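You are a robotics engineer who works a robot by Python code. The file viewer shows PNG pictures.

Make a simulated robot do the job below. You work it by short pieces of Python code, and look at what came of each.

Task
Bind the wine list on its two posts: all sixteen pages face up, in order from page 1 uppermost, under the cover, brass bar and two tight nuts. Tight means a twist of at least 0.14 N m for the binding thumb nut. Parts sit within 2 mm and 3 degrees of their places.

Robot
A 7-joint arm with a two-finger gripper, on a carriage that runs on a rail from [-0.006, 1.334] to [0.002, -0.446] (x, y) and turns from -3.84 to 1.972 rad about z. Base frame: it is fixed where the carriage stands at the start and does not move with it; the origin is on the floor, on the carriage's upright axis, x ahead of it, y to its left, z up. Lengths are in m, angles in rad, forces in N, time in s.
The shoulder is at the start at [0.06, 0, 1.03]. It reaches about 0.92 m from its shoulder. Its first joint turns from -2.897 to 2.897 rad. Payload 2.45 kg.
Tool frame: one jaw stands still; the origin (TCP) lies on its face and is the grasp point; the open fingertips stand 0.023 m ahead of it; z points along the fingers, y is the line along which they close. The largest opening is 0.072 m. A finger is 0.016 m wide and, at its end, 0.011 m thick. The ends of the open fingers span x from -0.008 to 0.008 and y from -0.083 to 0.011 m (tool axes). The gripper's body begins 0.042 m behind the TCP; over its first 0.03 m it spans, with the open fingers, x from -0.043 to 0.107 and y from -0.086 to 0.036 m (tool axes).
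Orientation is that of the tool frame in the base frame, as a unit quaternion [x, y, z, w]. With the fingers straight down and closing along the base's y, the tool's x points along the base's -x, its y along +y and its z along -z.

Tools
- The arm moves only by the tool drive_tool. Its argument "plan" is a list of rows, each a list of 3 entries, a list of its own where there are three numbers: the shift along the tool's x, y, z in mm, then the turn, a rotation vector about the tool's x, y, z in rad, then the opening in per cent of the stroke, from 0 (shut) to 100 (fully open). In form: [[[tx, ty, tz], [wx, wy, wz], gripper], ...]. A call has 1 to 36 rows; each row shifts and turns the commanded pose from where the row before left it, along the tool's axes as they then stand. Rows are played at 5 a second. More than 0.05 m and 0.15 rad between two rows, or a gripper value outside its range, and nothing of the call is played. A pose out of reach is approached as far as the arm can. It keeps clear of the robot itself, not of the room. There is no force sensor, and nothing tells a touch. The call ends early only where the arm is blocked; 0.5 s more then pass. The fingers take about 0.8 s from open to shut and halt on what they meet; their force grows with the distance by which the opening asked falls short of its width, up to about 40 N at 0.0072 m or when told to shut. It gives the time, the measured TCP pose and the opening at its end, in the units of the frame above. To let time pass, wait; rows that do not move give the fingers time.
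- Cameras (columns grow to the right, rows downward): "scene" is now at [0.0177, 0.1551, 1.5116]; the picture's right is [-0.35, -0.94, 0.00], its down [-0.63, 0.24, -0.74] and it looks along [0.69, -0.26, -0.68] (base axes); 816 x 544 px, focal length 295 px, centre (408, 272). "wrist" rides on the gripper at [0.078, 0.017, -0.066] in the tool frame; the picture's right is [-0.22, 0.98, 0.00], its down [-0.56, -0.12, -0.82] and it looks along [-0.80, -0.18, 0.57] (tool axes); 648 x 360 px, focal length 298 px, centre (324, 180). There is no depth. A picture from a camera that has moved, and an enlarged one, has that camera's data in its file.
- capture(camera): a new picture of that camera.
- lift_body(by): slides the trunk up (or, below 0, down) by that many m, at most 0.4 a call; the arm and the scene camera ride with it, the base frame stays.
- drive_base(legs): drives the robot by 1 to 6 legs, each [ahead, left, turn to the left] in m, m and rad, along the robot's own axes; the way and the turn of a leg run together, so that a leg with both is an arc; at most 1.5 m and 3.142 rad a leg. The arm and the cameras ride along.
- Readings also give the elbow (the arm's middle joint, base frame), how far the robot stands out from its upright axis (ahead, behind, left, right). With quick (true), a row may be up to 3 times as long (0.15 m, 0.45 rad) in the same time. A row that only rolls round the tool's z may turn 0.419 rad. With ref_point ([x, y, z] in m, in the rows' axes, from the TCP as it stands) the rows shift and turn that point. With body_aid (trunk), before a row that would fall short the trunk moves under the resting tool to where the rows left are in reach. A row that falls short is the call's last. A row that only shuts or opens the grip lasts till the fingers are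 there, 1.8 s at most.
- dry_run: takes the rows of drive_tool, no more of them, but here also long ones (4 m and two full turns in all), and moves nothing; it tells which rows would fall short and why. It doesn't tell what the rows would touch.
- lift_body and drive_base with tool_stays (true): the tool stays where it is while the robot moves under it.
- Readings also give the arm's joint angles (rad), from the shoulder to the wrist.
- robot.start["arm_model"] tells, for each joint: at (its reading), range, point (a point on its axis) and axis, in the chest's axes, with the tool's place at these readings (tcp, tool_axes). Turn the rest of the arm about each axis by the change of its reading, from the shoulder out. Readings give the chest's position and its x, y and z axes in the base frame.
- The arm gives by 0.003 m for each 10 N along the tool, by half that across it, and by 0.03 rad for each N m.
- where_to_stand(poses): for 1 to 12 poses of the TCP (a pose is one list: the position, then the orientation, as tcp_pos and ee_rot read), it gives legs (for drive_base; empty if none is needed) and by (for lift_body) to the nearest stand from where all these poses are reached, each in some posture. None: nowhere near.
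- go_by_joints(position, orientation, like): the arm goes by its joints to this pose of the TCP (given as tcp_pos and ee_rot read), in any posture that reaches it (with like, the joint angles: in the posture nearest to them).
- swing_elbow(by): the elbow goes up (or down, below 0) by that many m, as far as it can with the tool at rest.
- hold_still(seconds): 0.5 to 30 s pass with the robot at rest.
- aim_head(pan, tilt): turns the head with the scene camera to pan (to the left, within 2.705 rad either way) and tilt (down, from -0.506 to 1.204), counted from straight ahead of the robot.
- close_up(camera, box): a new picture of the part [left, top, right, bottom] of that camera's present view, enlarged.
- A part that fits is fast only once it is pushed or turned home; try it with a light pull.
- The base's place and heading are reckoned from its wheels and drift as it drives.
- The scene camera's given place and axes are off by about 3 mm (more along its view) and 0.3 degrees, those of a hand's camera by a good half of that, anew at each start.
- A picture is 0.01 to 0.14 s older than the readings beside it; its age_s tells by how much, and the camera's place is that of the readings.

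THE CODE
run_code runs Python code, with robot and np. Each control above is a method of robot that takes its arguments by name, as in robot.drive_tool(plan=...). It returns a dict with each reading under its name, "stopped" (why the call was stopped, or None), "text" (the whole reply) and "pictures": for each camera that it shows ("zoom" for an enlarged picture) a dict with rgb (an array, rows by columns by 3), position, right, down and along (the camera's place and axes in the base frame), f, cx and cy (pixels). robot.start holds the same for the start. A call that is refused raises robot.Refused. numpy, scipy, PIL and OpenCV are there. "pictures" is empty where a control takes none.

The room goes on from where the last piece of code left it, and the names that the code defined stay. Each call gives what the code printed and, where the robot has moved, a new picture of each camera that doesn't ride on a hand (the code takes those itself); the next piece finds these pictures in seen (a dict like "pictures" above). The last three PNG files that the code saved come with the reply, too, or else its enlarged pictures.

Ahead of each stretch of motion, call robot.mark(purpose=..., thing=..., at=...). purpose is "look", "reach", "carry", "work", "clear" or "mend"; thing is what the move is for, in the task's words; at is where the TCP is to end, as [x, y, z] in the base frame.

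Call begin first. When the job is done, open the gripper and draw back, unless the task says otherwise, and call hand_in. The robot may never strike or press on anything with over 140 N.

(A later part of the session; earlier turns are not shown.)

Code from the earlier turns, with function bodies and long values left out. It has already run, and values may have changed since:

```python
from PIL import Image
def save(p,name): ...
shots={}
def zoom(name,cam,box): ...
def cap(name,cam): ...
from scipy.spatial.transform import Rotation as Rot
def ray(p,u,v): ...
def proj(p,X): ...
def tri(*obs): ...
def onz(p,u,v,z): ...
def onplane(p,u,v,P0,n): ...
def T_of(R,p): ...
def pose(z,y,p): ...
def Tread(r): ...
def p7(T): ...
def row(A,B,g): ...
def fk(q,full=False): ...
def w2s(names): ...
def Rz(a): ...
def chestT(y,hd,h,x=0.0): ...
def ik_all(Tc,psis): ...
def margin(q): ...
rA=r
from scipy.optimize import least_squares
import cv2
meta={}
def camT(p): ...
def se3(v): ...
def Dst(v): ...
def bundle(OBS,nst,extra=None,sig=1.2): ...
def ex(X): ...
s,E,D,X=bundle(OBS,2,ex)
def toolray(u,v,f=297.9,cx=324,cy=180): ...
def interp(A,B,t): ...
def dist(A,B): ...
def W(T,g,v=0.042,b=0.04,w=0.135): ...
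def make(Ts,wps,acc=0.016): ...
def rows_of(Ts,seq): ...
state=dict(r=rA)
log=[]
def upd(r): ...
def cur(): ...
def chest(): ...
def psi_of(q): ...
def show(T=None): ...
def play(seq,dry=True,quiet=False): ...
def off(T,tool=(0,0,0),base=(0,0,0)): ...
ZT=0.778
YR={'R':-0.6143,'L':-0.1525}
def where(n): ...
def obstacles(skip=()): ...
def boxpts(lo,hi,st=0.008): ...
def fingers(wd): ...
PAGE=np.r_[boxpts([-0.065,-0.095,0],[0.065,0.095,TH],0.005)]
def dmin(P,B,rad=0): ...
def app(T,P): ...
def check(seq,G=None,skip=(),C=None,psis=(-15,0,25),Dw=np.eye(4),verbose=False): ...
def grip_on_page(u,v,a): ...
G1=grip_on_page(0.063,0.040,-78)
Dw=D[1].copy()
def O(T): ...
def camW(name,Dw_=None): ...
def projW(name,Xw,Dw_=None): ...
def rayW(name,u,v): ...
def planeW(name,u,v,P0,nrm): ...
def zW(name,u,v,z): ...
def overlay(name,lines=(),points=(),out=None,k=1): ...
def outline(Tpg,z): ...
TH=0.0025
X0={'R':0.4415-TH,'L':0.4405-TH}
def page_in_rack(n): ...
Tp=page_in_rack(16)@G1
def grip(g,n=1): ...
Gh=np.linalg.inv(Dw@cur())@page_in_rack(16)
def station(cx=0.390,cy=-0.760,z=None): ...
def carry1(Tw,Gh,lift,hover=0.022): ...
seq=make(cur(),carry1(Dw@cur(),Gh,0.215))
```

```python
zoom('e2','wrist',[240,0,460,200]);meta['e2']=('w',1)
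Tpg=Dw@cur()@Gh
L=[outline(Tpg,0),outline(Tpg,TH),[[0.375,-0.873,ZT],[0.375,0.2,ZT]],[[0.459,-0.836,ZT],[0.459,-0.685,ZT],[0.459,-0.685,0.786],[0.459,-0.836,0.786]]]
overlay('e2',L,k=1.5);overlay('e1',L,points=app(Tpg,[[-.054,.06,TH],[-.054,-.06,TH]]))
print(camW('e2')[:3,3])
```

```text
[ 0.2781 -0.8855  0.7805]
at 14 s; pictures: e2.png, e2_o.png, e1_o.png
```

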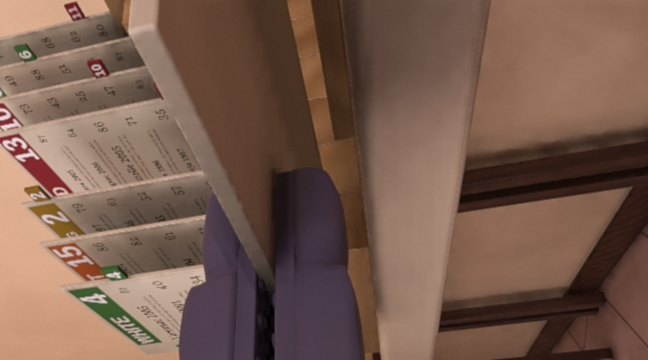

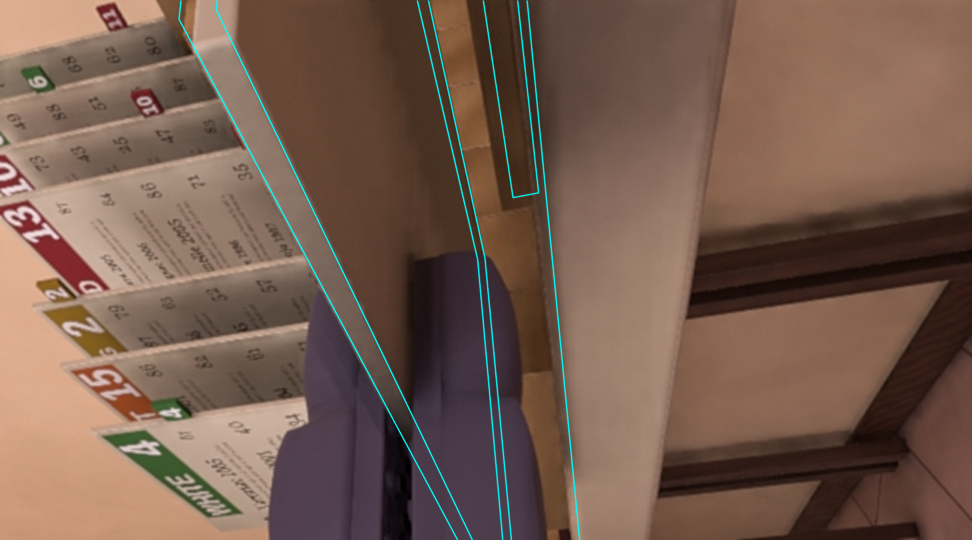

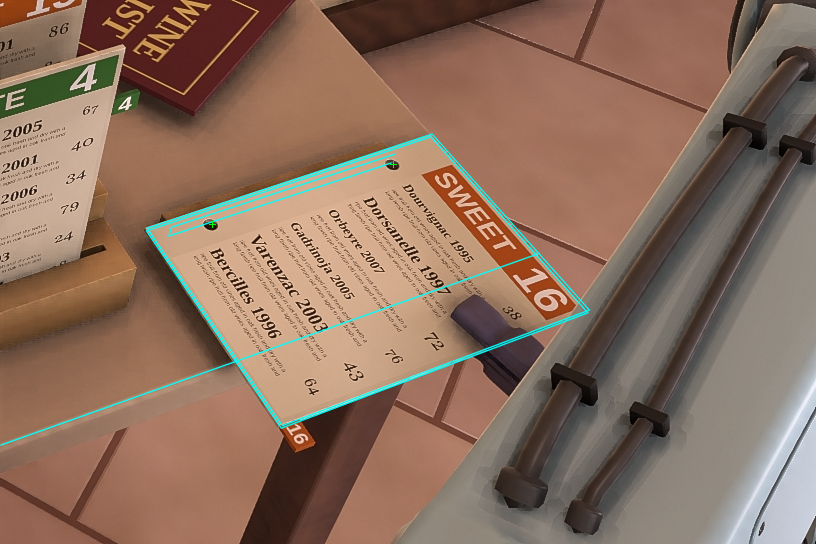

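```python
ZT=0.779
def station(cx=0.389,cy=-0.760,z=None): return T_of(np.array([[-1,0,0],[0,-1,0],[0,0,1.]]),[cx,cy,ZT if z is None else z])
Ts=station(z=ZT+0.001)@np.linalg.inv(Gh)
play(make(cur(),[W(O(Ts),0,v=0.008)]))
Tst=Dw@cur()@Gh;print(Tst)
cap('e3','wrist');
```

```text
t=15.1 tcp=[ 0.327  -0.7975  0.7808] w=0.0026 q=[ 1.08  1.33 -0.32  1.94  0.81  2.44  0.58] psi=-21 chest=[ 0.003  -0.4324  1.0306] stop=None err_mm=[0.5 0.3 0.8] rot_mrad=[ 0.7  2.2 -3.9]
[[-1.     -0.0039  0.0022  0.3896]
 [ 0.0039 -1.     -0.0007 -0.7599]
 [ 0.0022 -0.0007  1.      0.7806]
 [ 0.      0.      0.      1.    ]]
at 15 s; pictures: scene, e3.png
```

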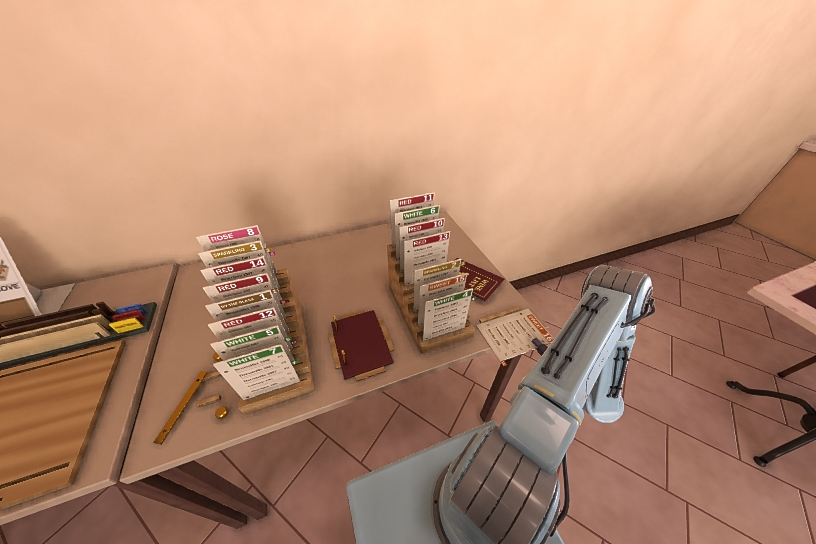

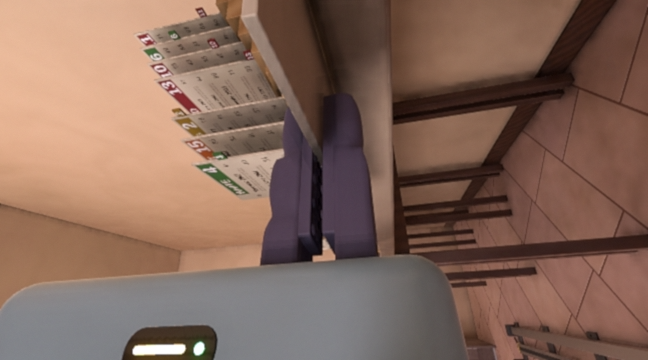

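```python
robot.mark(purpose='clear',thing='page 16',at=list(off(cur(),base=(-0.05,0,-0.005))[:3,3]))
T=cur()
seq=[(T,22),(T,22)]+make(T,[W(off(T,base=(0,0,-0.0055)),22,v=0.004)])
play(seq)
zoom('e4','wrist',[240,0,460,200]);meta['e4']=('w',1)
zoom('e5','scene',[450,280,600,380]);meta['e5']=('s',1)
Tst[2,3]=ZT
overlay('e5',[outline(Tst,TH)],points=app(Tst,[[-.054,.06,TH],[-.054,-.06,TH]]))
```

```text
t=16.4 tcp=[ 0.3262 -0.7977  0.7763] w=0.016 q=[ 1.08  1.34 -0.32  1.93  0.81  2.44  0.58] psi=-21 chest=[ 0.003  -0.4324  1.0306] stop=None err_mm=[-0.8 -0.2  1. ] rot_mrad=[0. 0. 0.]
at 16 s; pictures: scene, e4.png, e5.png, e5_o.png
```

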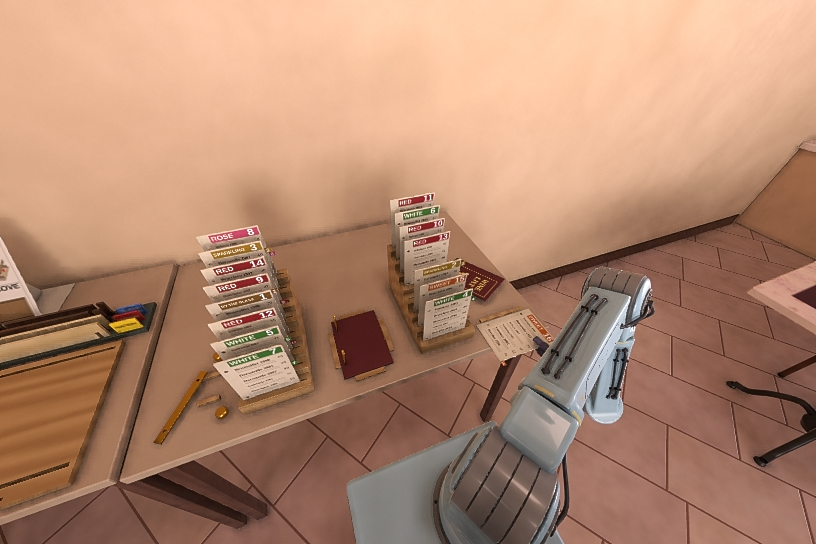

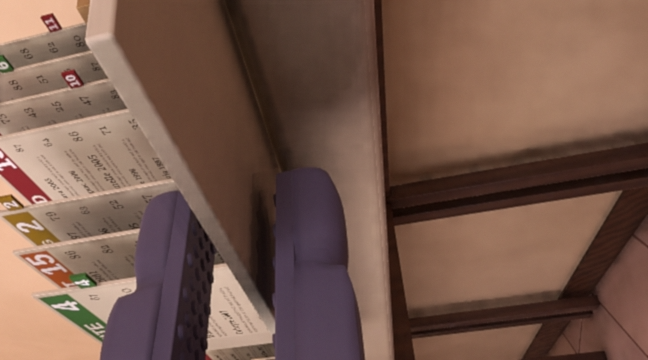

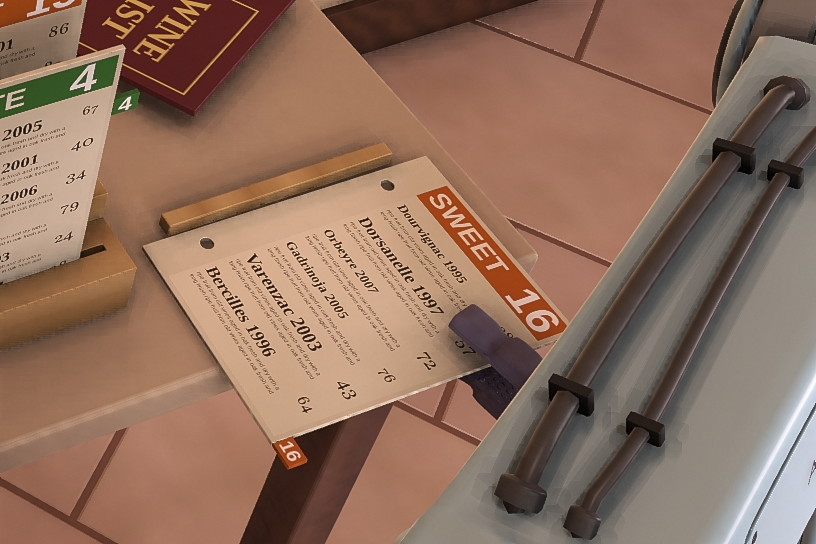

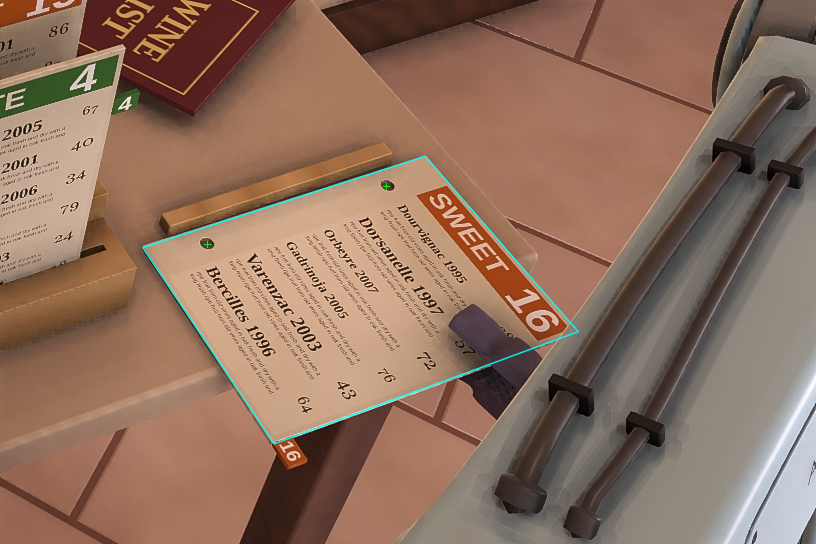

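```python
G2=grip_on_page(0.048,-0.095,-160)
PN=np.array([0.4612,-0.2680]);PF=np.array([0.5812,-0.2674]);ZP=0.856
def page_on_posts(z):
    v=np.r_[PF-PN,0];v/=np.linalg.norm(v);u=np.cross(v,[0,0,1]);return T_of(np.c_[u,v,[0,0,1]],np.r_[(PN+PF)/2,z]+0.054*u)
def yawpose(x,y,z,deg): a=np.radians(deg);return pose([np.cos(a),np.sin(a),0],[0,0,-1],[x,y,z])
DY=0.255
T2=Tst@G2;print(T2[:3,3],(page_on_posts(0.87)@G2)[:3,3])
Tw=Dw@cur()
wd=[W(O(off(Tw,(0,0,-0.04))),22,v=0.025,b=0.012),W(O(yawpose(0.265,-0.855,ZT-0.004,-70)),22)]
def carry2(Tw,Thov):
    z=Thov[2,3]
    return [W(off(Tw,base=(-0.004,0,0.025)),0,v=0.02,b=0.015),W(yawpose(0.255,-0.615,0.85,-52),0,b=0.05),W(yawpose(0.195,-0.51,z+0.012,-8),0,b=0.06),W(yawpose(0.26,-0.40,z+0.014,17),0,b=0.05),W(off(Thov,base=(-0.02,0,0.012)),0,b=0.02),W(Thov,0,v=0.02)]
Thov=page_on_posts(ZP+0.008)@G2
shf=lambda T: O(off(T,base=(0,-DY,0)))
s1=make(cur(),wd)
s2=make(s1[-1][0],[W(shf(off(T2,(0,0.004,-0.04))),22,b=0.02),W(shf(off(T2,(0,0.003,0))),22,v=0.015)])
s3=make(shf(T2),[dict(w,T=shf(w['T'])) for w in carry2(T2,Thov)])
for s in (s1,s1+s2): print(len(s),robot.dry_run(plan=rows_of(cur(),s))['text'])
al=s1[::3]+[s1[-1]]+s2[1::2]+s3;print(len(al),robot.dry_run(plan=rows_of(cur(),al))['text'])
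CB=off(chest(),base=(0,DY,0))
check([(off(T,base=(0,DY,0)),g) for T,g in s3[3:]],G=np.linalg.inv(G2),C=CB,Dw=Dw,skip=(16,),verbose=True);
```

```text
[ 0.342  -0.6648  0.7792] [ 0.4267 -0.3702  0.87  ]
13 every row is in reach
19 every row is in reach
28 every row is in reach
0 [ 0.274 -0.625  0.84 ] 0.041 stepR0
1 [ 0.252 -0.605  0.851] 0.05 page4
2 [ 0.239 -0.587  0.857] 0.038 page4
3 [ 0.229 -0.569  0.861] 0.017 page4
4 [ 0.219 -0.551  0.866] 0.004 page4
5 [ 0.209 -0.533  0.87 ] 0.009 page4
6 [ 0.206 -0.511  0.874] 0.01 page4
7 [ 0.213 -0.484  0.876] 0.018 page4
8 [ 0.229 -0.452  0.877] 0.019 page4
9 [ 0.252 -0.42   0.878] 0.023 page4
10 [ 0.286 -0.397  0.878] 0.031 post1
11 [ 0.326 -0.387  0.877] 0.022 post1
12 [ 0.366 -0.378  0.877] 0.021 post1
13 [ 0.398 -0.372  0.876] 0.02 post1
14 [ 0.417 -0.37   0.87 ] 0.014 post1
15 [ 0.427 -0.37   0.864] 0.008 post1
16 rows {'body': (0.0124, 'page4', 15), 'fingers': (0.062, 'stack', 15), 'wrist': (0.0494, 'table', 15), 'page': (0.0043, 'page4', 4), 'joint': (0.0776, None, 10), 'arm': (0.0858, 'table', 15)}
at 16 s; pictures: scene
```

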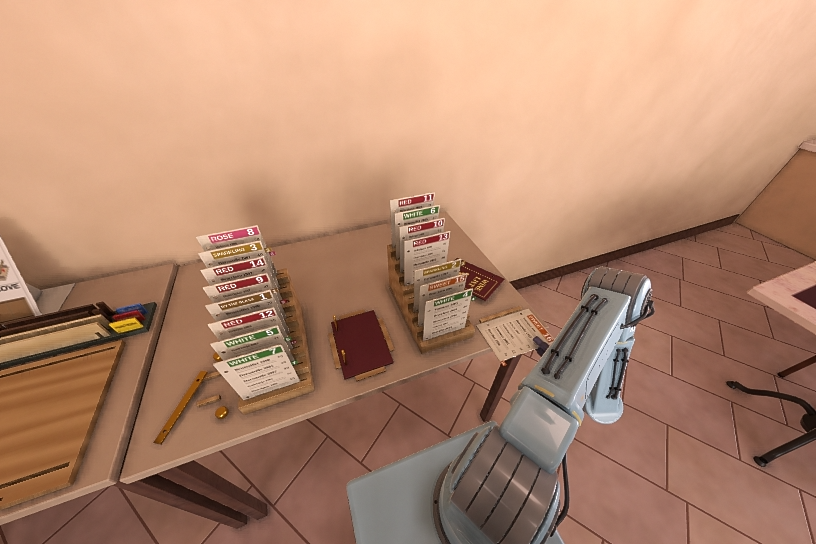

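```python
DY=0.275
def carry2(Tw,Thov):
    z=Thov[2,3]
    return [W(off(Tw,base=(-0.004,0,0.025)),0,v=0.02,b=0.015),W(yawpose(0.215,-0.625,0.845,-48),0,b=0.06),W(yawpose(0.175,-0.535,z+0.012,-3),0,b=0.06),W(yawpose(0.265,-0.41,z+0.014,20),0,b=0.06),W(off(Thov,base=(-0.025,-0.003,0.012)),0,b=0.02),W(Thov,0,v=0.02)]
s3=make(shf(T2),[dict(w,T=shf(w['T'])) for w in carry2(T2,Thov)])
CB=off(chest(),base=(0,DY,0))
w=check([(off(T,base=(0,DY,0)),g) for T,g in s3[3:-3]],G=np.linalg.inv(G2),C=CB,Dw=Dw,skip=(16,))
wd=[W(O(off(Tw,(0,0,-0.04))),22,v=0.025,b=0.012),W(O(yawpose(0.27,-0.875,ZT-0.004,-70)),22)]
s1=make(cur(),wd)
s2=make(s1[-1][0],[W(shf(off(T2,(0,0.004,-0.04))),22,b=0.02),W(shf(off(T2,(0,0.003,0))),22,v=0.015)])
al=s1[::3]+[s1[-1]]+s2[1::2]+s3;tx=robot.dry_run(plan=rows_of(cur(),al))['text'];print(tx)
PG=app(Tst,PAGE)
def d_hand(T,g,P):
    Q=app(np.linalg.inv(T),P);wd_=g*0.00072
    return dmin(Q,{'body':([-0.043,-0.086,-0.2],[0.107,0.036,-0.042]),'fix':([-0.008,0,-0.042],[0.008,0.014,0.023]),'mov':([-0.008,-wd_-0.016,-0.042],[0.008,-wd_,0.023])})
print([round(d_hand(Dw@T,g,PG)[0],3) for T,g in s1])
if 'every' in tx and w['page'][0]>0.018:
    play(s1)
    robot.mark(purpose='reach',thing='page 16, by its foot',at=list(O(T2)[:3,3]))
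    upd(robot.drive_base(legs=[[0,DY,0]]));show();print(state['r']['chest axes'])
    zoom('f0','scene',[350,270,486,360]);zoom('f1','scene',[480,240,616,330]);cap('f2','wrist')
```

```text
14 rows {'body': (0.062, 'table', 13), 'fingers': (0.0807, 'stack', 13), 'wrist': (0.098, 'table', 13), 'page': (0.0188, 'page4', 9), 'joint': (0.1787, None, 12), 'arm': (0.141, 'table', 13)}
every row is in reach
[np.float64(0.003), np.float64(0.014), np.float64(0.018), np.float64(0.019), np.float64(0.02), np.float64(0.021), np.float64(0.023), np.float64(0.025), np.float64(0.028), np.float64(0.034), np.float64(0.038), np.float64(0.032), np.float64(0.028)]
t=19.5 tcp=[ 0.2732 -0.8737  0.7751] w=0.016 q=[1.31 1.37 0.23 2.22 1.99 2.65 0.22] psi=17 chest=[ 0.0023 -0.4338  1.0324] stop=None err_mm=[1.  0.6 0.1] rot_mrad=[ 4.4 -0.7  1.1]
t=21.5 tcp=[ 0.2725 -0.6007  0.7762] w=0.016 q=[1.31 1.37 0.23 2.22 1.99 2.65 0.22] psi=17 chest=[-0.0005 -0.1598  1.0331] stop=None
[[1.0, 0.0012, 0.0], [-0.0012, 1.0, 0.0], [0.0, 0.0, 1.0]]
at 22 s; pictures: scene, f0.png, f1.png, f2.png
```

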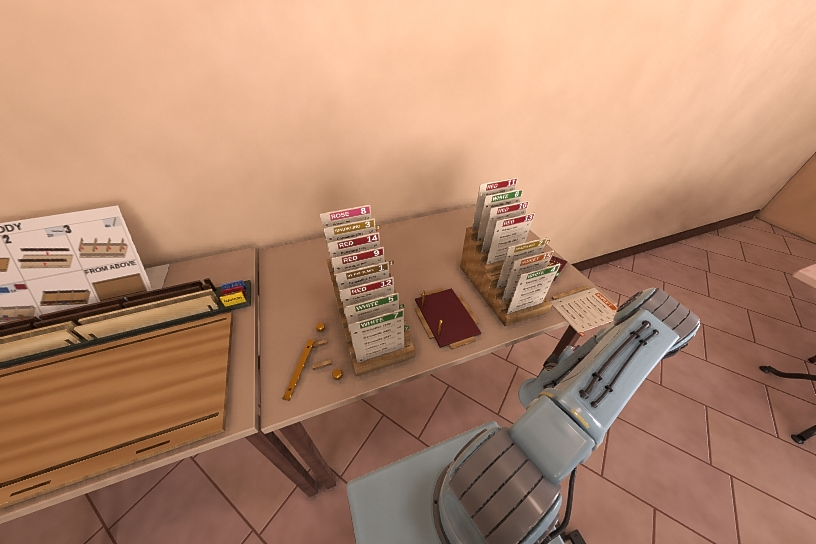

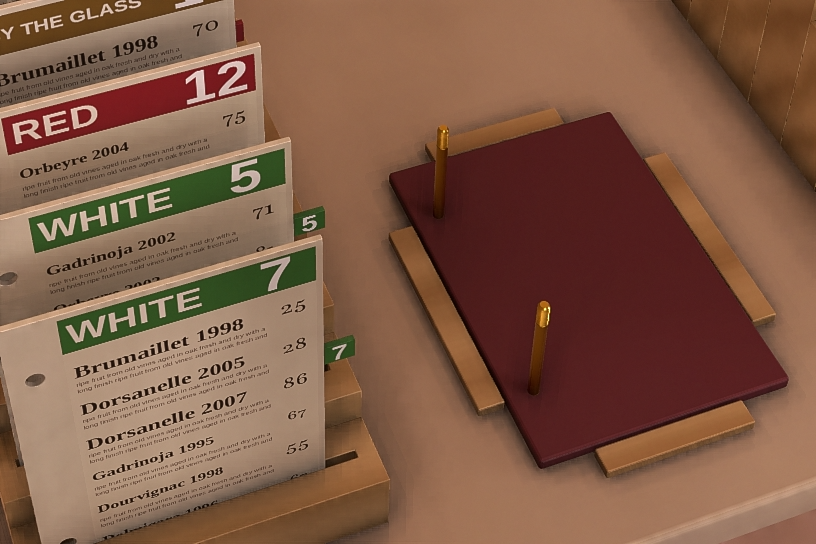

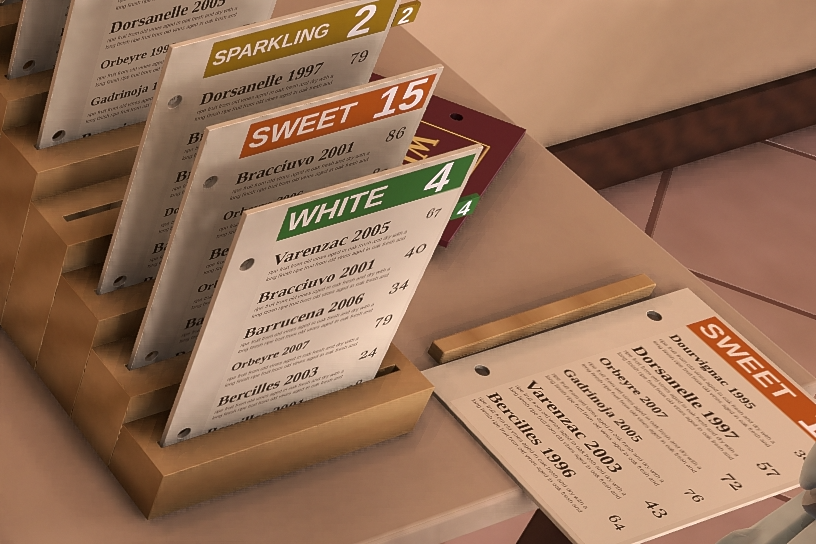

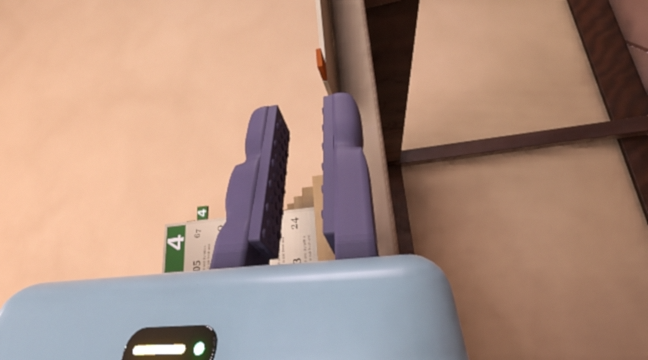

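```python
for l in log:
    C=T_of(np.array(l['chest axes']).T,l['chest position']);U,_,V=np.linalg.svd(C[:3,:3]);C[:3,:3]=U@V
    Tc=np.linalg.inv(C)@Tread(l);Tf=fk(np.array(l['joint angles']))
    print(l['time_s'],C[:3,3],(Rot.from_matrix(C[:3,:3]).as_rotvec()*1000).round(1),l['robot x, y, heading'],l['trunk travel left (down, up)'][1],((Tc[:3,3]-Tf[:3,3])*1000).round(1))
print(state['r']['ee_rot'],state['r']['tcp_pos'])
for n,l in (('sA',rA),('d1',log[0]),('e1',log[3]),('e5',log[5]),('f0',log[-1])):
    C=T_of(np.array(l['chest axes']).T,l['chest position']);M=np.linalg.inv(C)@camT(shots[n]);print(n,M[:3,3],Rot.from_matrix(M[:3,:3]).as_rotvec())
for n in('f0','f1'): meta[n]=('s',2)
meta['f2']=('w',2)
for n in ('pn_top','pf_top','pn_base','pf_base','bNL','bNR','bFR','p7hT'): print(n,projW('f0',X[n],np.eye(4)))
for n in ('p4hT','p4hB'): print(n,projW('f1',X[n],np.eye(4)))
print(projW('f1',app(Tst,[[-.054,.06,TH],[-.054,-.06,TH]]),np.eye(4)))
im=shots['f0']['rgb'];a=im[110:170,413:473];b=im[285:345,513:573];c=im[180:240,410:470];d=im[355:415,505:565]
Image.fromarray(cv2.resize(np.vstack([np.hstack([a,b]),np.hstack([c,d])]),None,fx=8,fy=8,interpolation=cv2.INTER_CUBIC)).save('t.png')
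```

```text
6.5 [ 0.0024 -0.4327  1.0294] [-0.1 -0.  -2.5] [0.0009, -0.4345, -0.003] 0.077 [-0.4  0.6 -0. ]
7.7 [ 0.0024 -0.4327  1.0294] [-0.1 -0.  -2.5] [0.0009, -0.4345, -0.003] 0.077 [ 0.1 -1.   0. ]
8.5 [ 0.0024 -0.4328  1.0294] [ 0.   0.  -2.5] [0.0009, -0.4345, -0.003] 0.077 [-0.2 -0.9 -0. ]
14.2 [ 0.003  -0.4323  1.0306] [ 0.   0.  -2.5] [0.0009, -0.4345, -0.003] 0.077 [-1.4 -0.7  0.3]
15.1 [ 0.003  -0.4324  1.0306] [ 0.   0.  -2.5] [0.0009, -0.4345, -0.003] 0.077 [-1.5  0.2  0.2]
16.4 [ 0.003  -0.4324  1.0306] [ 0.   0.  -2.5] [0.0009, -0.4345, -0.003] 0.077 [-1.1  0.2 -0.2]
19.5 [ 0.0023 -0.4338  1.0324] [ 0.  -0.1 -2.5] [0.0009, -0.4345, -0.003] 0.077 [ 0.6  1.6 -0.1]
21.5 [-0.0005 -0.1598  1.0331] [0.  0.  1.2] [-0.0016, -0.1617, 0.002] 0.075 [ 1.6 -0.8 -0. ]
[-0.124, 0.698, -0.694, 0.126] [0.2725, -0.6007, 0.7762]
sA [0.0174 0.1553 0.4812] [-1.4329  2.0754 -0.9101]
d1 [0.0175 0.1555 0.4812] [-1.4329  2.0755 -0.9101]
e1 [0.0169 0.155  0.4815] [-1.4329  2.0754 -0.9101]
e5 [0.017  0.155  0.4815] [-1.4329  2.0755 -0.91  ]
f0 [0.0189 0.1554 0.4808] [-1.433   2.0755 -0.9101]
pn_top [546.0736 305.6814]
pf_top [444.4582 129.9145]
pn_base [535.2093 390.3824]
pf_base [439.5983 214.9905]
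bNL [542.2309 463.7506]
bNR [788.9041 380.9938]
bFR [610.1446 112.9861]
p7hT [ 36.5149 381.492 ]
p4hT [248.4779 264.6858]
p4hB [185.276  433.7246]
[[655.7064 317.631 ]
 [484.5794 372.9403]]
at 22 s; pictures: t.png
```

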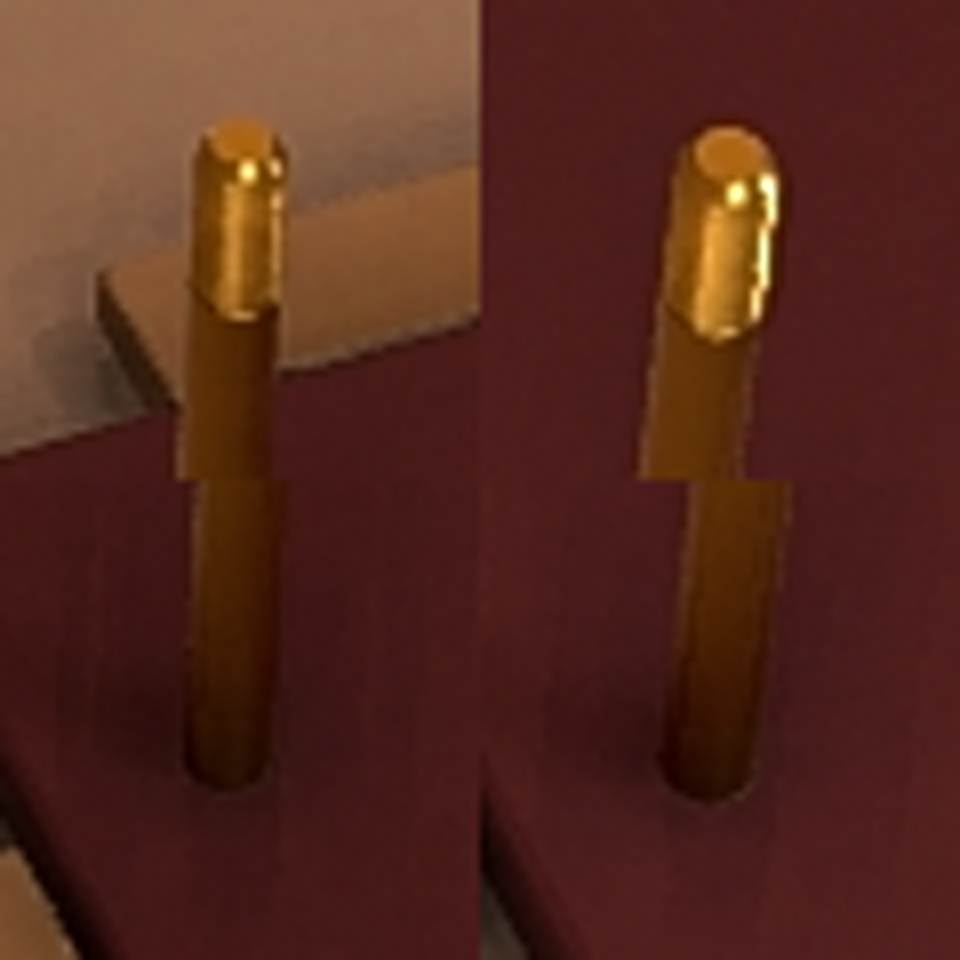

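```python
def solveD(obs,D0=None,wz=0.0007):
    CT={o[0]:camT(shots[o[0]])@E['s'] for o in obs}
    def mk(x): Dd=Dst(x);Dd[2,3]=x[3];return Dd
    def res(x):
        Dd=mk(x);o=[]
        for k,u,v,P in obs:
            p=shots[k];c=app(np.linalg.inv(Dd@CT[k]),P);o+=[p['cx']+p['f']*c[0]/c[2]-u,p['cy']+p['f']*c[1]/c[2]-v]
        return np.r_[o,x[2]/0.01,x[3]/wz]
    s=least_squares(res,np.zeros(4),x_scale=1e-3,loss='soft_l1');return mk(s.x),s
def holec(name,u,v,rad=14,dark=True):
    """centre of a dark ellipse near (u,v) by a fit to its rim"""
    g=cv2.GaussianBlur(shots[name]['rgb'].astype(np.float32).mean(2),(0,0),0.7)
    from scipy.ndimage import map_coordinates
    for it in range(3):
        th=np.linspace(0,2*np.pi,48,endpoint=False);rr=np.arange(1,rad,0.25)
        S=map_coordinates(g,[v+np.outer(np.sin(th),rr),u+np.outer(np.cos(th),rr)],order=1)
        bg=np.median(S[:,-8:]);pts=[]
        for t,s_ in zip(th,S):
            d=np.abs(s_-bg);thr=max(0.35*np.percentile(np.abs(S-bg),90),6)
            idx=np.where(d>thr)[0]
            if len(idx) and idx[-1]<len(rr)-3:
                k=idx[-1];r_=rr[k]+0.25*(d[k]-thr)/(d[k]-d[k+1]);pts.append((u+r_*np.cos(t),v+r_*np.sin(t)))
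        if len(pts)<12: return None
        (u,v),ax,an=cv2.fitEllipse(np.array(pts,np.float32))
    return u,v,min(ax),max(ax),len(pts)
obs=[('f0',543.4,303.6,X['pn_top']),('f0',442.7,126.7,X['pf_top']),('f0',533.1,390.2,X['pn_base']),('f0',437.8,214.6,X['pf_base'])]
hs=app(Tst,[[-.054,.06,TH],[-.054,-.06,TH]])
e5h=[holec('e5',*projW('e5',h),12) for h in hs];print(e5h)
hs=[zW('e5',h[0],h[1],ZT+TH) for h in e5h];print(hs,np.linalg.norm(hs[0]-hs[1]))
for nm,P in (('f0',X['p7hT']),('f1',X['p4hT']),('f1',hs[0]),('f1',hs[1])):
    h=holec(nm,*projW(nm,P,np.eye(4)),15);print(h);obs.append((nm,h[0],h[1],P))
DB,s=solveD(obs);print(s.x,s.fun.round(1))
```

```text
[(387.2585754394531, 185.06153869628906, 10.018362045288086, 14.605801582336426, 48), (206.74166870117188, 243.12884521484375, 10.909214973449707, 14.7528076171875, 48)]
[array([ 0.4435, -0.8208,  0.7815]), array([ 0.4447, -0.7005,  0.7815])] 0.12033047007624885
(34.77540969848633, 379.5829162597656, 11.873167991638184, 20.496627807617188, 48)
(246.9470672607422, 263.9096984863281, 8.959016799926758, 17.389530181884766, 48)
(654.0692138671875, 315.6541748046875, 8.85727596282959, 16.1798152923584, 48)
(482.20611572265625, 370.4299621582031, 9.655106544494629, 15.849113464355469, 48)
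[-0.001  -0.0005 -0.0001 -0.0001] [ 0.7  0.6 -0.   2.   0.2 -1.2  0.1 -0.8 -0.3  0.2 -0.8 -0.6  0.4  0.3 -0.2  0.1 -0.  -0.1]
at 22 s; pictures: none, as the robot has not moved
```

```python
Dw=DB.copy()
def page_from_holes(ht,hb,z):
    v=np.r_[(ht-hb)[:2],0];v/=np.linalg.norm(v);u=np.cross(v,[0,0,1]);return T_of(np.c_[u,v,[0,0,1]],np.r_[((ht+hb)/2)[:2],z]+0.054*u)
Tst=page_from_holes(hs[0],hs[1],ZT);T2=Tst@G2
seq=make(cur(),[W(O(off(T2,(0,0.0045,-0.042))),22,b=0.015),W(O(off(T2,(0,0.004,-0.002))),22,v=0.015,b=0.002),W(O(off(T2,(0,0.0,0))),22,v=0.004)])
check(seq,Dw=Dw,skip=(16,));print([float(round(d_hand(Dw@T,g,app(Tst,PAGE))[0],4)) for T,g in seq])
play(seq)
zoom('g0','wrist',[240,0,460,200]);zoom('g1','scene',[500,270,636,360]);
```

```text
7 rows {'body': (0.0054, 'table', 6), 'fingers': (0.0168, 'table', 6), 'wrist': (0.0169, 'table', 6), 'joint': (0.3522, None, 0), 'arm': (0.0315, 'table', 5)}
[0.0471, 0.0273, 0.0129, 0.0043, 0.0041, 0.0032, 0.0]
t=23.4 tcp=[ 0.342  -0.6623  0.779 ] w=0.016 q=[1.4  1.4  0.48 1.96 2.32 2.15 0.34] psi=33 chest=[ 0.0006 -0.1585  1.0319] stop=None err_mm=[-2.1  1.8 -0.1] rot_mrad=[ 3.  -0.9  0.3]
at 23 s; pictures: scene, g0.png, g1.png
```

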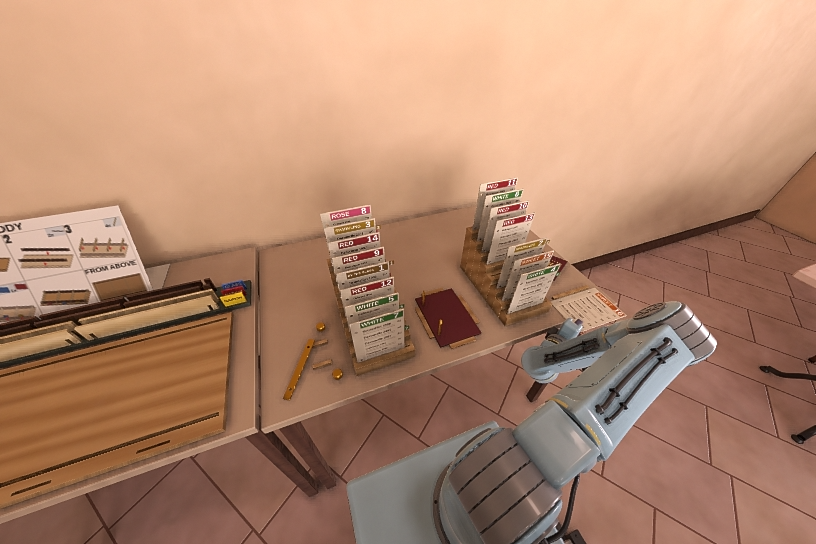

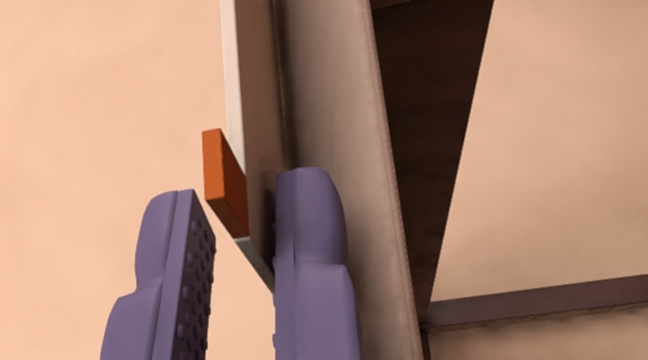

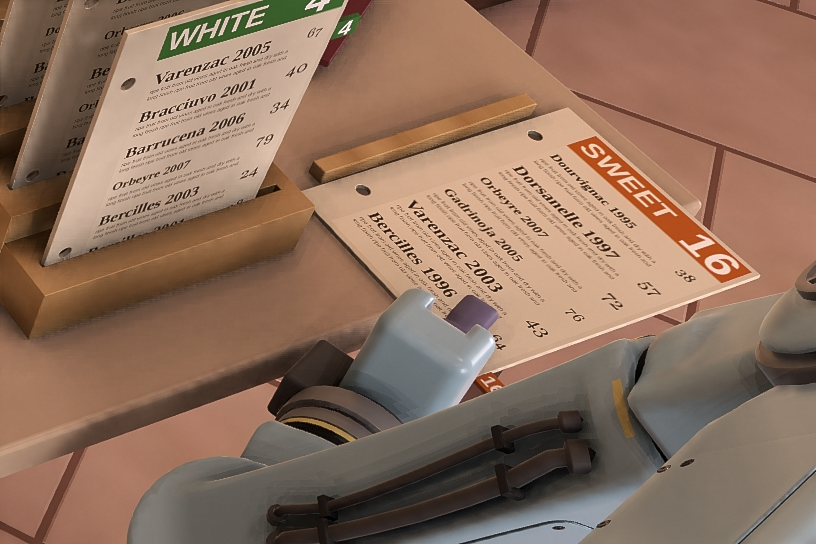

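```python
grip(0)
Tw=Dw@cur();Gh=np.linalg.inv(Tw)@Tst
# the pads make the page lie in the tool's x-z plane
def flatten(G):
    v=G[:3,1].copy();v[1]=0;v/=np.linalg.norm(v);nrm=np.array([0,-1.,0]);p=G[:3,3].copy();p[1]=0
    return T_of(np.c_[np.cross(v,nrm),v,nrm],p)
Gh=flatten(Gh)
PN=X['pn_top'][:2].copy();PF=X['pf_top'][:2].copy()
Thov=page_on_posts(ZP+0.008)@np.linalg.inv(Gh)
seq=make(cur(),[dict(w,T=O(w['T'])) for w in carry2(Tw,Thov)])
w=check(seq[3:-3],G=Gh,Dw=Dw,skip=(16,))
robot.mark(purpose='carry',thing='page 16',at=list(O(Thov)[:3,3]))
play(seq)
zoom('h0','scene',[350,270,486,360]);cap('h1','wrist');zoom('h2','wrist',[250,0,430,120]);
```

```text
t=24.1 tcp=[ 0.3432 -0.6621  0.7797] w=0.0036 q=[1.4  1.4  0.48 1.96 2.31 2.16 0.34] psi=32 chest=[ 0.0005 -0.1583  1.032 ] stop=None
14 rows {'body': (0.0621, 'table', 13), 'fingers': (0.0812, 'stack', 13), 'wrist': (0.0989, 'table', 13), 'page': (0.0175, 'page4', 9), 'joint': (0.183, None, 12), 'arm': (0.1419, 'table', 13)}
t=29.1 tcp=[ 0.4283 -0.3732  0.8626] w=0.0029 q=[1.23 1.13 0.31 2.28 1.3  1.58 0.81] psi=18 chest=[ 0.0017 -0.1593  1.0331] stop=None err_mm=[ 1.7 -2.1 -1.5] rot_mrad=[-2.2  6.7 -6.7]
at 29 s; pictures: scene, h0.png, h1.png, h2.png
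```

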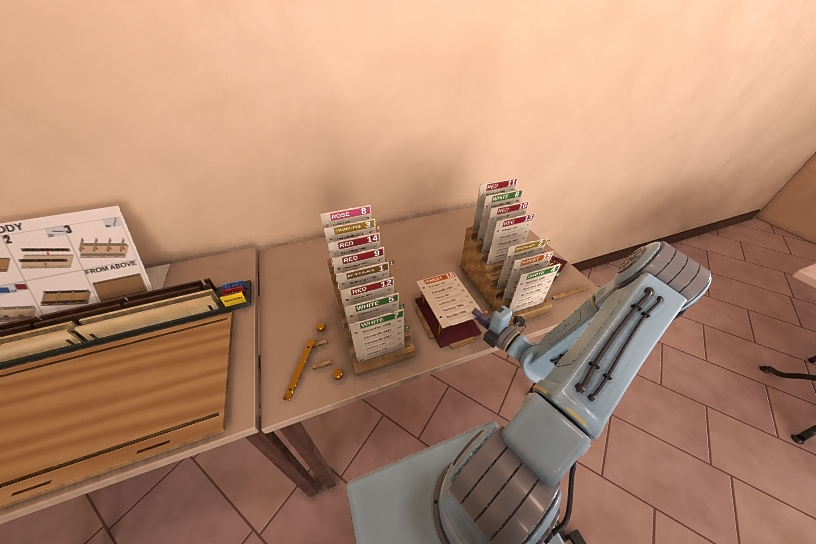

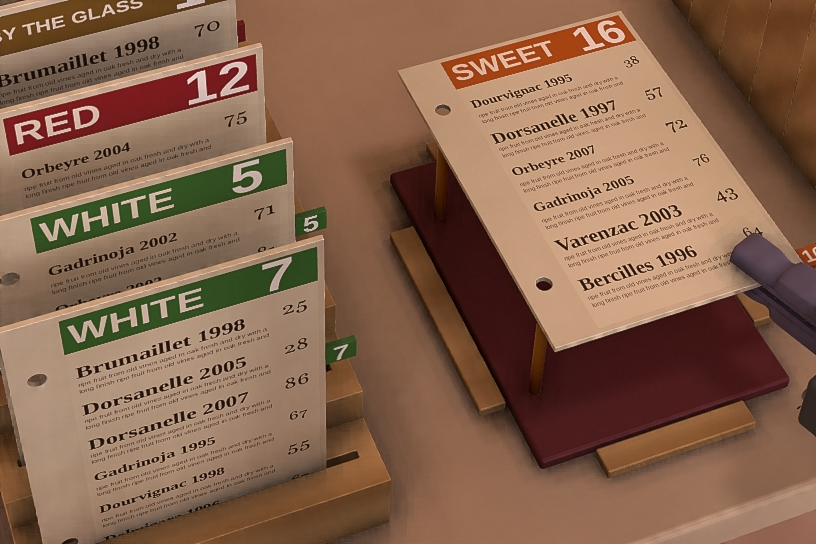

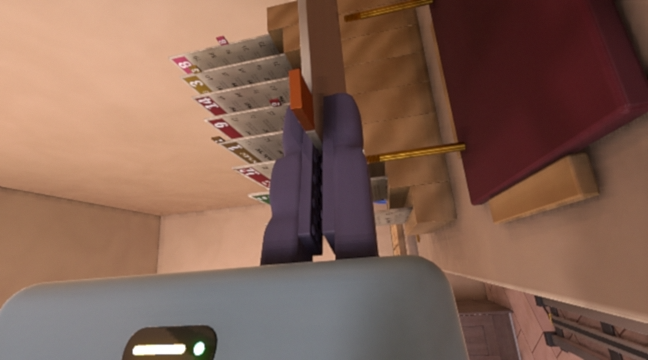

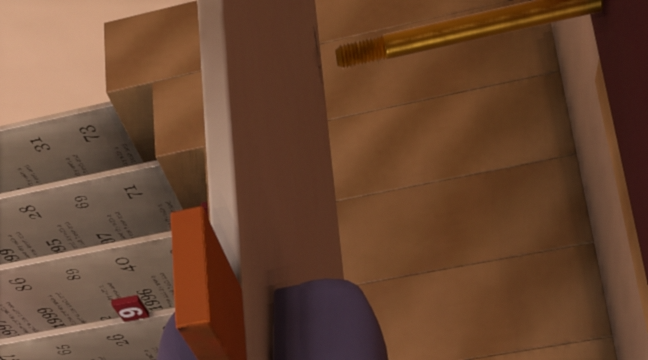

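```python
for n in('h0',): meta[n]=('s',2)
p=zoom('h3','wrist',[310,0,370,40]);print(p['f'])
def reg(a,b,box):
    x0,y0,x1,y1=box;A=cv2.GaussianBlur(shots[a]['rgb'].astype(np.float32).mean(2),(0,0),1)[y0:y1,x0:x1];B=cv2.GaussianBlur(shots[b]['rgb'].astype(np.float32).mean(2),(0,0),1)[y0:y1,x0:x1]
    (dx,dy),_=cv2.phaseCorrelate(A*1.0,B*1.0,cv2.createHanningWindow(A.shape[::-1],cv2.CV_32F))
    M=np.array([[1,0,dx],[0,1,dy]],np.float32);c,M=cv2.findTransformECC(A,B,M,cv2.MOTION_TRANSLATION,(3,60,1e-5));return M[:,2],c
print(reg('f0','h0',(200,330,395,520)),reg('f0','h0',(60,330,260,480)),reg('f0','h0',(380,330,520,520)))
print(shots['f0']['position'],shots['h0']['position'])
Tpg=Dw@cur()@Gh
hp=app(Tpg,[[-.054,.06,TH],[-.054,-.06,TH]]);print(hp)
for h in hp:
    c=holec('h0',*projW('h0',h),15);print(projW('h0',h),c,zW('h0',c[0],c[1],h[2]))
print('tips',zW('f0',442.7,126.7,ZP),zW('f0',543.4,303.6,ZP))
print('wrist pred: hole under',projW('h3',app(Tpg,[-.054,.06,0])),'tip',projW('h3',np.r_[PF,ZP]))
```

```text
2680.7
(array([1.4753, 0.0337], dtype=float32), 0.9764738757725272) (array([1.6693, 0.1671], dtype=float32), 0.9703867965593396) (array([1.1864, 0.5006], dtype=float32), 0.9697932713433758)
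[ 0.0182 -0.0044  1.5139] [ 0.0181 -0.0039  1.5145]
[[ 0.5842 -0.2708  0.8637]
 [ 0.4642 -0.2709  0.8645]]
[448.0824 112.4414] (442.562255859375, 109.49136352539062, 11.223960876464844, 15.995017051696777, 48) [ 0.5871 -0.269   0.8637]
[548.999  286.4972] (544.0235595703125, 284.0756530761719, 12.75516414642334, 16.2882022857666, 48) [ 0.4663 -0.2693  0.8645]
tips [ 0.5822 -0.2678  0.856 ] [ 0.4616 -0.268   0.856 ]
wrist pred: hole under [292.1391 133.2606] tip [357.4744 169.6937]
at 29 s; pictures: h3.png
```

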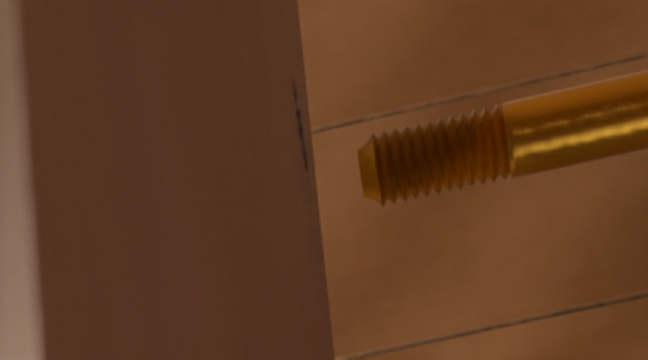

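```python
def gray(n): return cv2.GaussianBlur(shots[n]['rgb'].astype(np.float32).mean(2),(0,0),0.8)
def match(ref,u,v,hw,hh,new,pu,pv,sr=22,mask=None):
    A=gray(ref);B=gray(new);ui,vi=int(round(u)),int(round(v));t=A[vi-hh:vi+hh+1,ui-hw:ui+hw+1]
    pi,pj=int(round(pu)),int(round(pv));x0,y0=max(0,pi-hw-sr),max(0,pj-hh-sr);S=B[y0:pj+hh+sr+1,x0:pi+hw+sr+1]
    if S.shape[0]<t.shape[0]+3 or S.shape[1]<t.shape[1]+3: return None
    R=cv2.matchTemplate(S,t,cv2.TM_CCOEFF_NORMED,mask=mask);R[~np.isfinite(R)]=-1;j,i=np.unravel_index(R.argmax(),R.shape)
    if not(0<i<R.shape[1]-1 and 0<j<R.shape[0]-1): return None
    f=lambda a,b,c:0.5*(a-c)/(a-2*b+c)
    return x0+i+f(*R[j,i-1:i+2])+hw+u-ui,y0+j+f(*R[j-1:j+2,i])+hh+v-vi,float(R[j,i])
Dw=DB.copy()
LM={'B':[('f0',u,v,hw,hh,zW('f0',u,v,z)) for u,v,hw,hh,z in [(376,495,22,34,0.80),(478,402,16,18,0.785),(610,464,20,16,0.785),(396,240,10,16,0.785),(350,420,18,26,0.82),(745,420,16,14,0.785)]]}
LM['B']+=[('f1',u,v,hw,hh,zW('f1',u,v,z)) for u,v,hw,hh,z in [(138,495,28,32,0.80),(440,350,16,16,0.785),(645,283,18,12,0.785),(60,250,26,40,0.86)]]
TIP={'far':('f0',442.7,126.7),'near':('f0',543.4,303.6)}
def localize(names,stand='B',verbose=False):
    global Dw
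    obs=[]
    for ref,u,v,hw,hh,P in LM[stand]:
        for n in names:
            pu,pv=projW(n,P)
            if not(hw<pu<816-hw and hh<pv<544-hh): continue
            m=match(ref,u,v,hw,hh,n,pu,pv)
            if verbose: print(ref,u,v,m)
            if m and m[2]>0.88: obs.append((n,m[0],m[1],P));break
    if len(obs)<2: raise RuntimeError('too few landmarks')
    Dn,s=solveD(obs);Dw=Dn
    print(f'loc n={len(obs)} D={(s.x*1000).round(2)} maxres={np.abs(s.fun[:-2]).max():.2f}')
    return Dn
PF=zW('f0',442.7,126.7,ZP)[:2];PN=zW('f0',543.4,303.6,ZP)[:2]
BOXB=[350,270,486,360]
SAG=np.array([0.0009,0.0004]);HO=np.array([[-.054,.06,TH],[-.054,-.06,TH]])
def measure(name,G,ho=HO):
    zoom(name,'scene',BOXB);localize([name]);hp=app(Dw@cur()@G,ho);hp[:,2]-=SAG;out=[]
    for h in hp:
        c=holec(name,*projW(name,h),16)
        if c is None or not(13<c[3]<19.5): raise RuntimeError(f'hole not found {c}')
        out.append(zW(name,c[0],c[1],h[2]))
    out=np.array(out);print('holes-posts mm',((out[:,:2]-[PF,PN])*1000).round(2).tolist(),'gap',((out[:,2]-ho[:,2]-ZP)*1000).round(1),'vs model',((out-hp)[:,:2]*1000).round(1).tolist(),'spacing',round(np.linalg.norm(out[0]-out[1])*1000,1))
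    return out
def regrasp_est(out,G):
    Tw=Dw@cur();Tp_=Tw@G;v=out[0]-out[1];v/=np.linalg.norm(v);nrm=Tp_[:3,2]-v*(Tp_[:3,2]@v);nrm/=np.linalg.norm(nrm);u=np.cross(v,nrm)
    return np.linalg.inv(Tw)@T_of(np.c_[u,v,nrm],out.mean(0)+0.054*u-TH*nrm)
out=measure('h0',Gh);Gm=regrasp_est(out,Gh)
Tg=page_on_posts(ZP+0.003)@np.linalg.inv(Gm)
play(make(cur(),[W(O(Tg),0,v=0.003)]))
out=measure('h4',Gm);zoom('h5','wrist',[310,0,370,40]);
```

```text
loc n=5 D=[-0.93 -1.42  2.21  0.08] maxres=1.83
holes-posts mm [[5.73, -1.08], [4.98, -1.3]] gap [4.5 5.8] vs model [[3.7, 1.5], [2.4, 1.4]] spacing 121.3
t=30.0 tcp=[ 0.4227 -0.3721  0.8593] w=0.0029 q=[1.25 1.14 0.31 2.29 1.28 1.59 0.79] psi=18 chest=[ 0.0017 -0.1594  1.0331] stop=None err_mm=[-0.1 -0.3  0.2] rot_mrad=[ 1.  -1.9  1.1]
loc n=4 D=[-1.07 -1.19  1.69 -0.05] maxres=0.50
holes-posts mm [[-0.55, -0.24], [-1.23, -0.26]] gap [2.5 2.8] vs model [[0.0, -0.0], [-1.2, 0.0]] spacing 121.2
at 30 s; pictures: scene, h0.png, h4.png, h5.png
```

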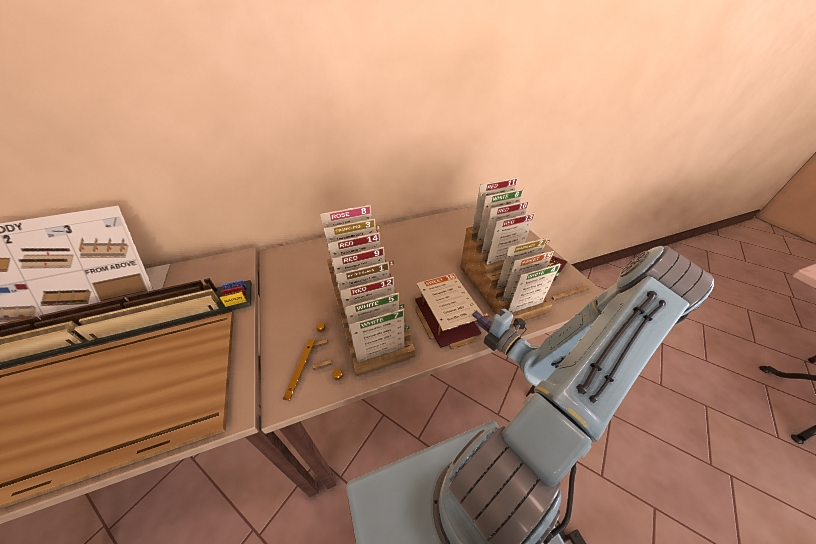

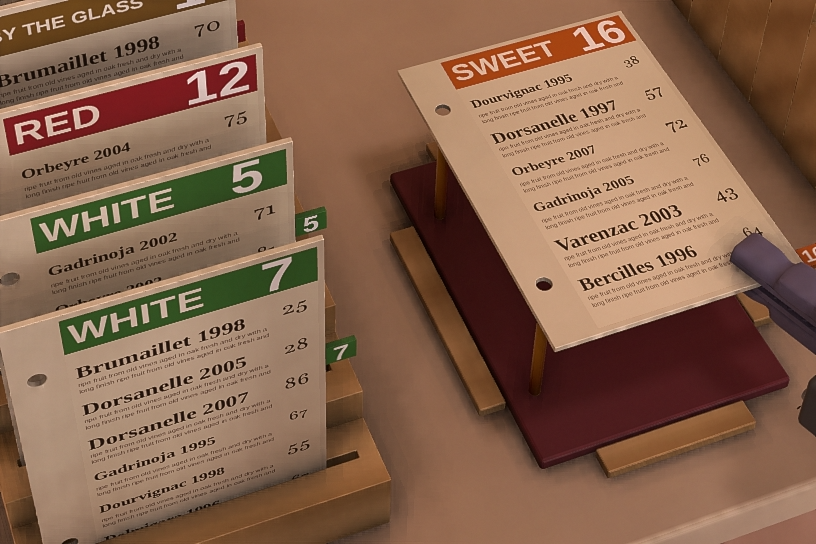

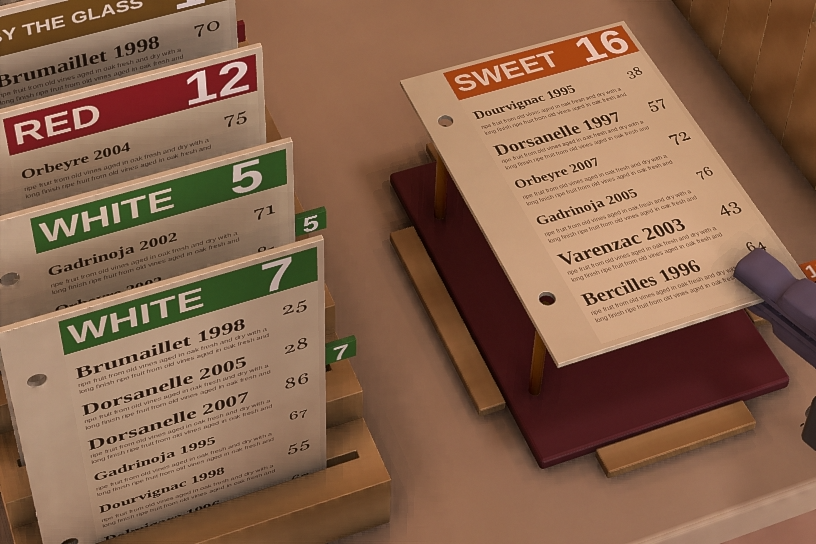

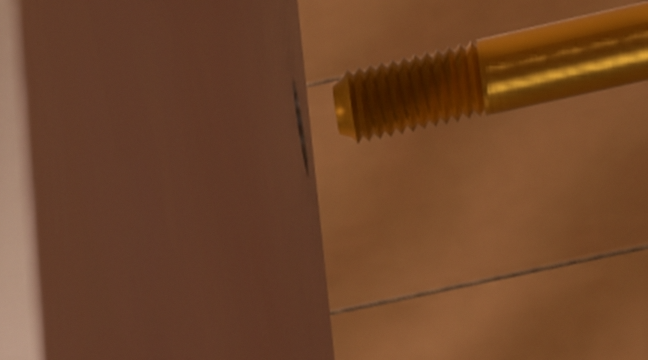

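```python
Tw=Dw@cur()
T1=off(Tw,base=(0.0012,0,-0.001));T2_=off(T1,base=(0,0,-0.011))
play(make(cur(),[W(O(T1),0,v=0.002,b=0.0005),W(O(T2_),0,v=0.003)]))
zoom('h6','scene',BOXB);zoom('h7','wrist',[290,0,380,60]);
```

```text
t=31.3 tcp=[ 0.4246 -0.3713  0.8464] w=0.0029 q=[1.24 1.18 0.31 2.27 1.27 1.59 0.77] psi=19 chest=[ 0.0018 -0.1593  1.0331] stop=None err_mm=[ 0.7  0.8 -0.9] rot_mrad=[-0.  0.  0.]
at 31 s; pictures: scene, h6.png, h7.png
```

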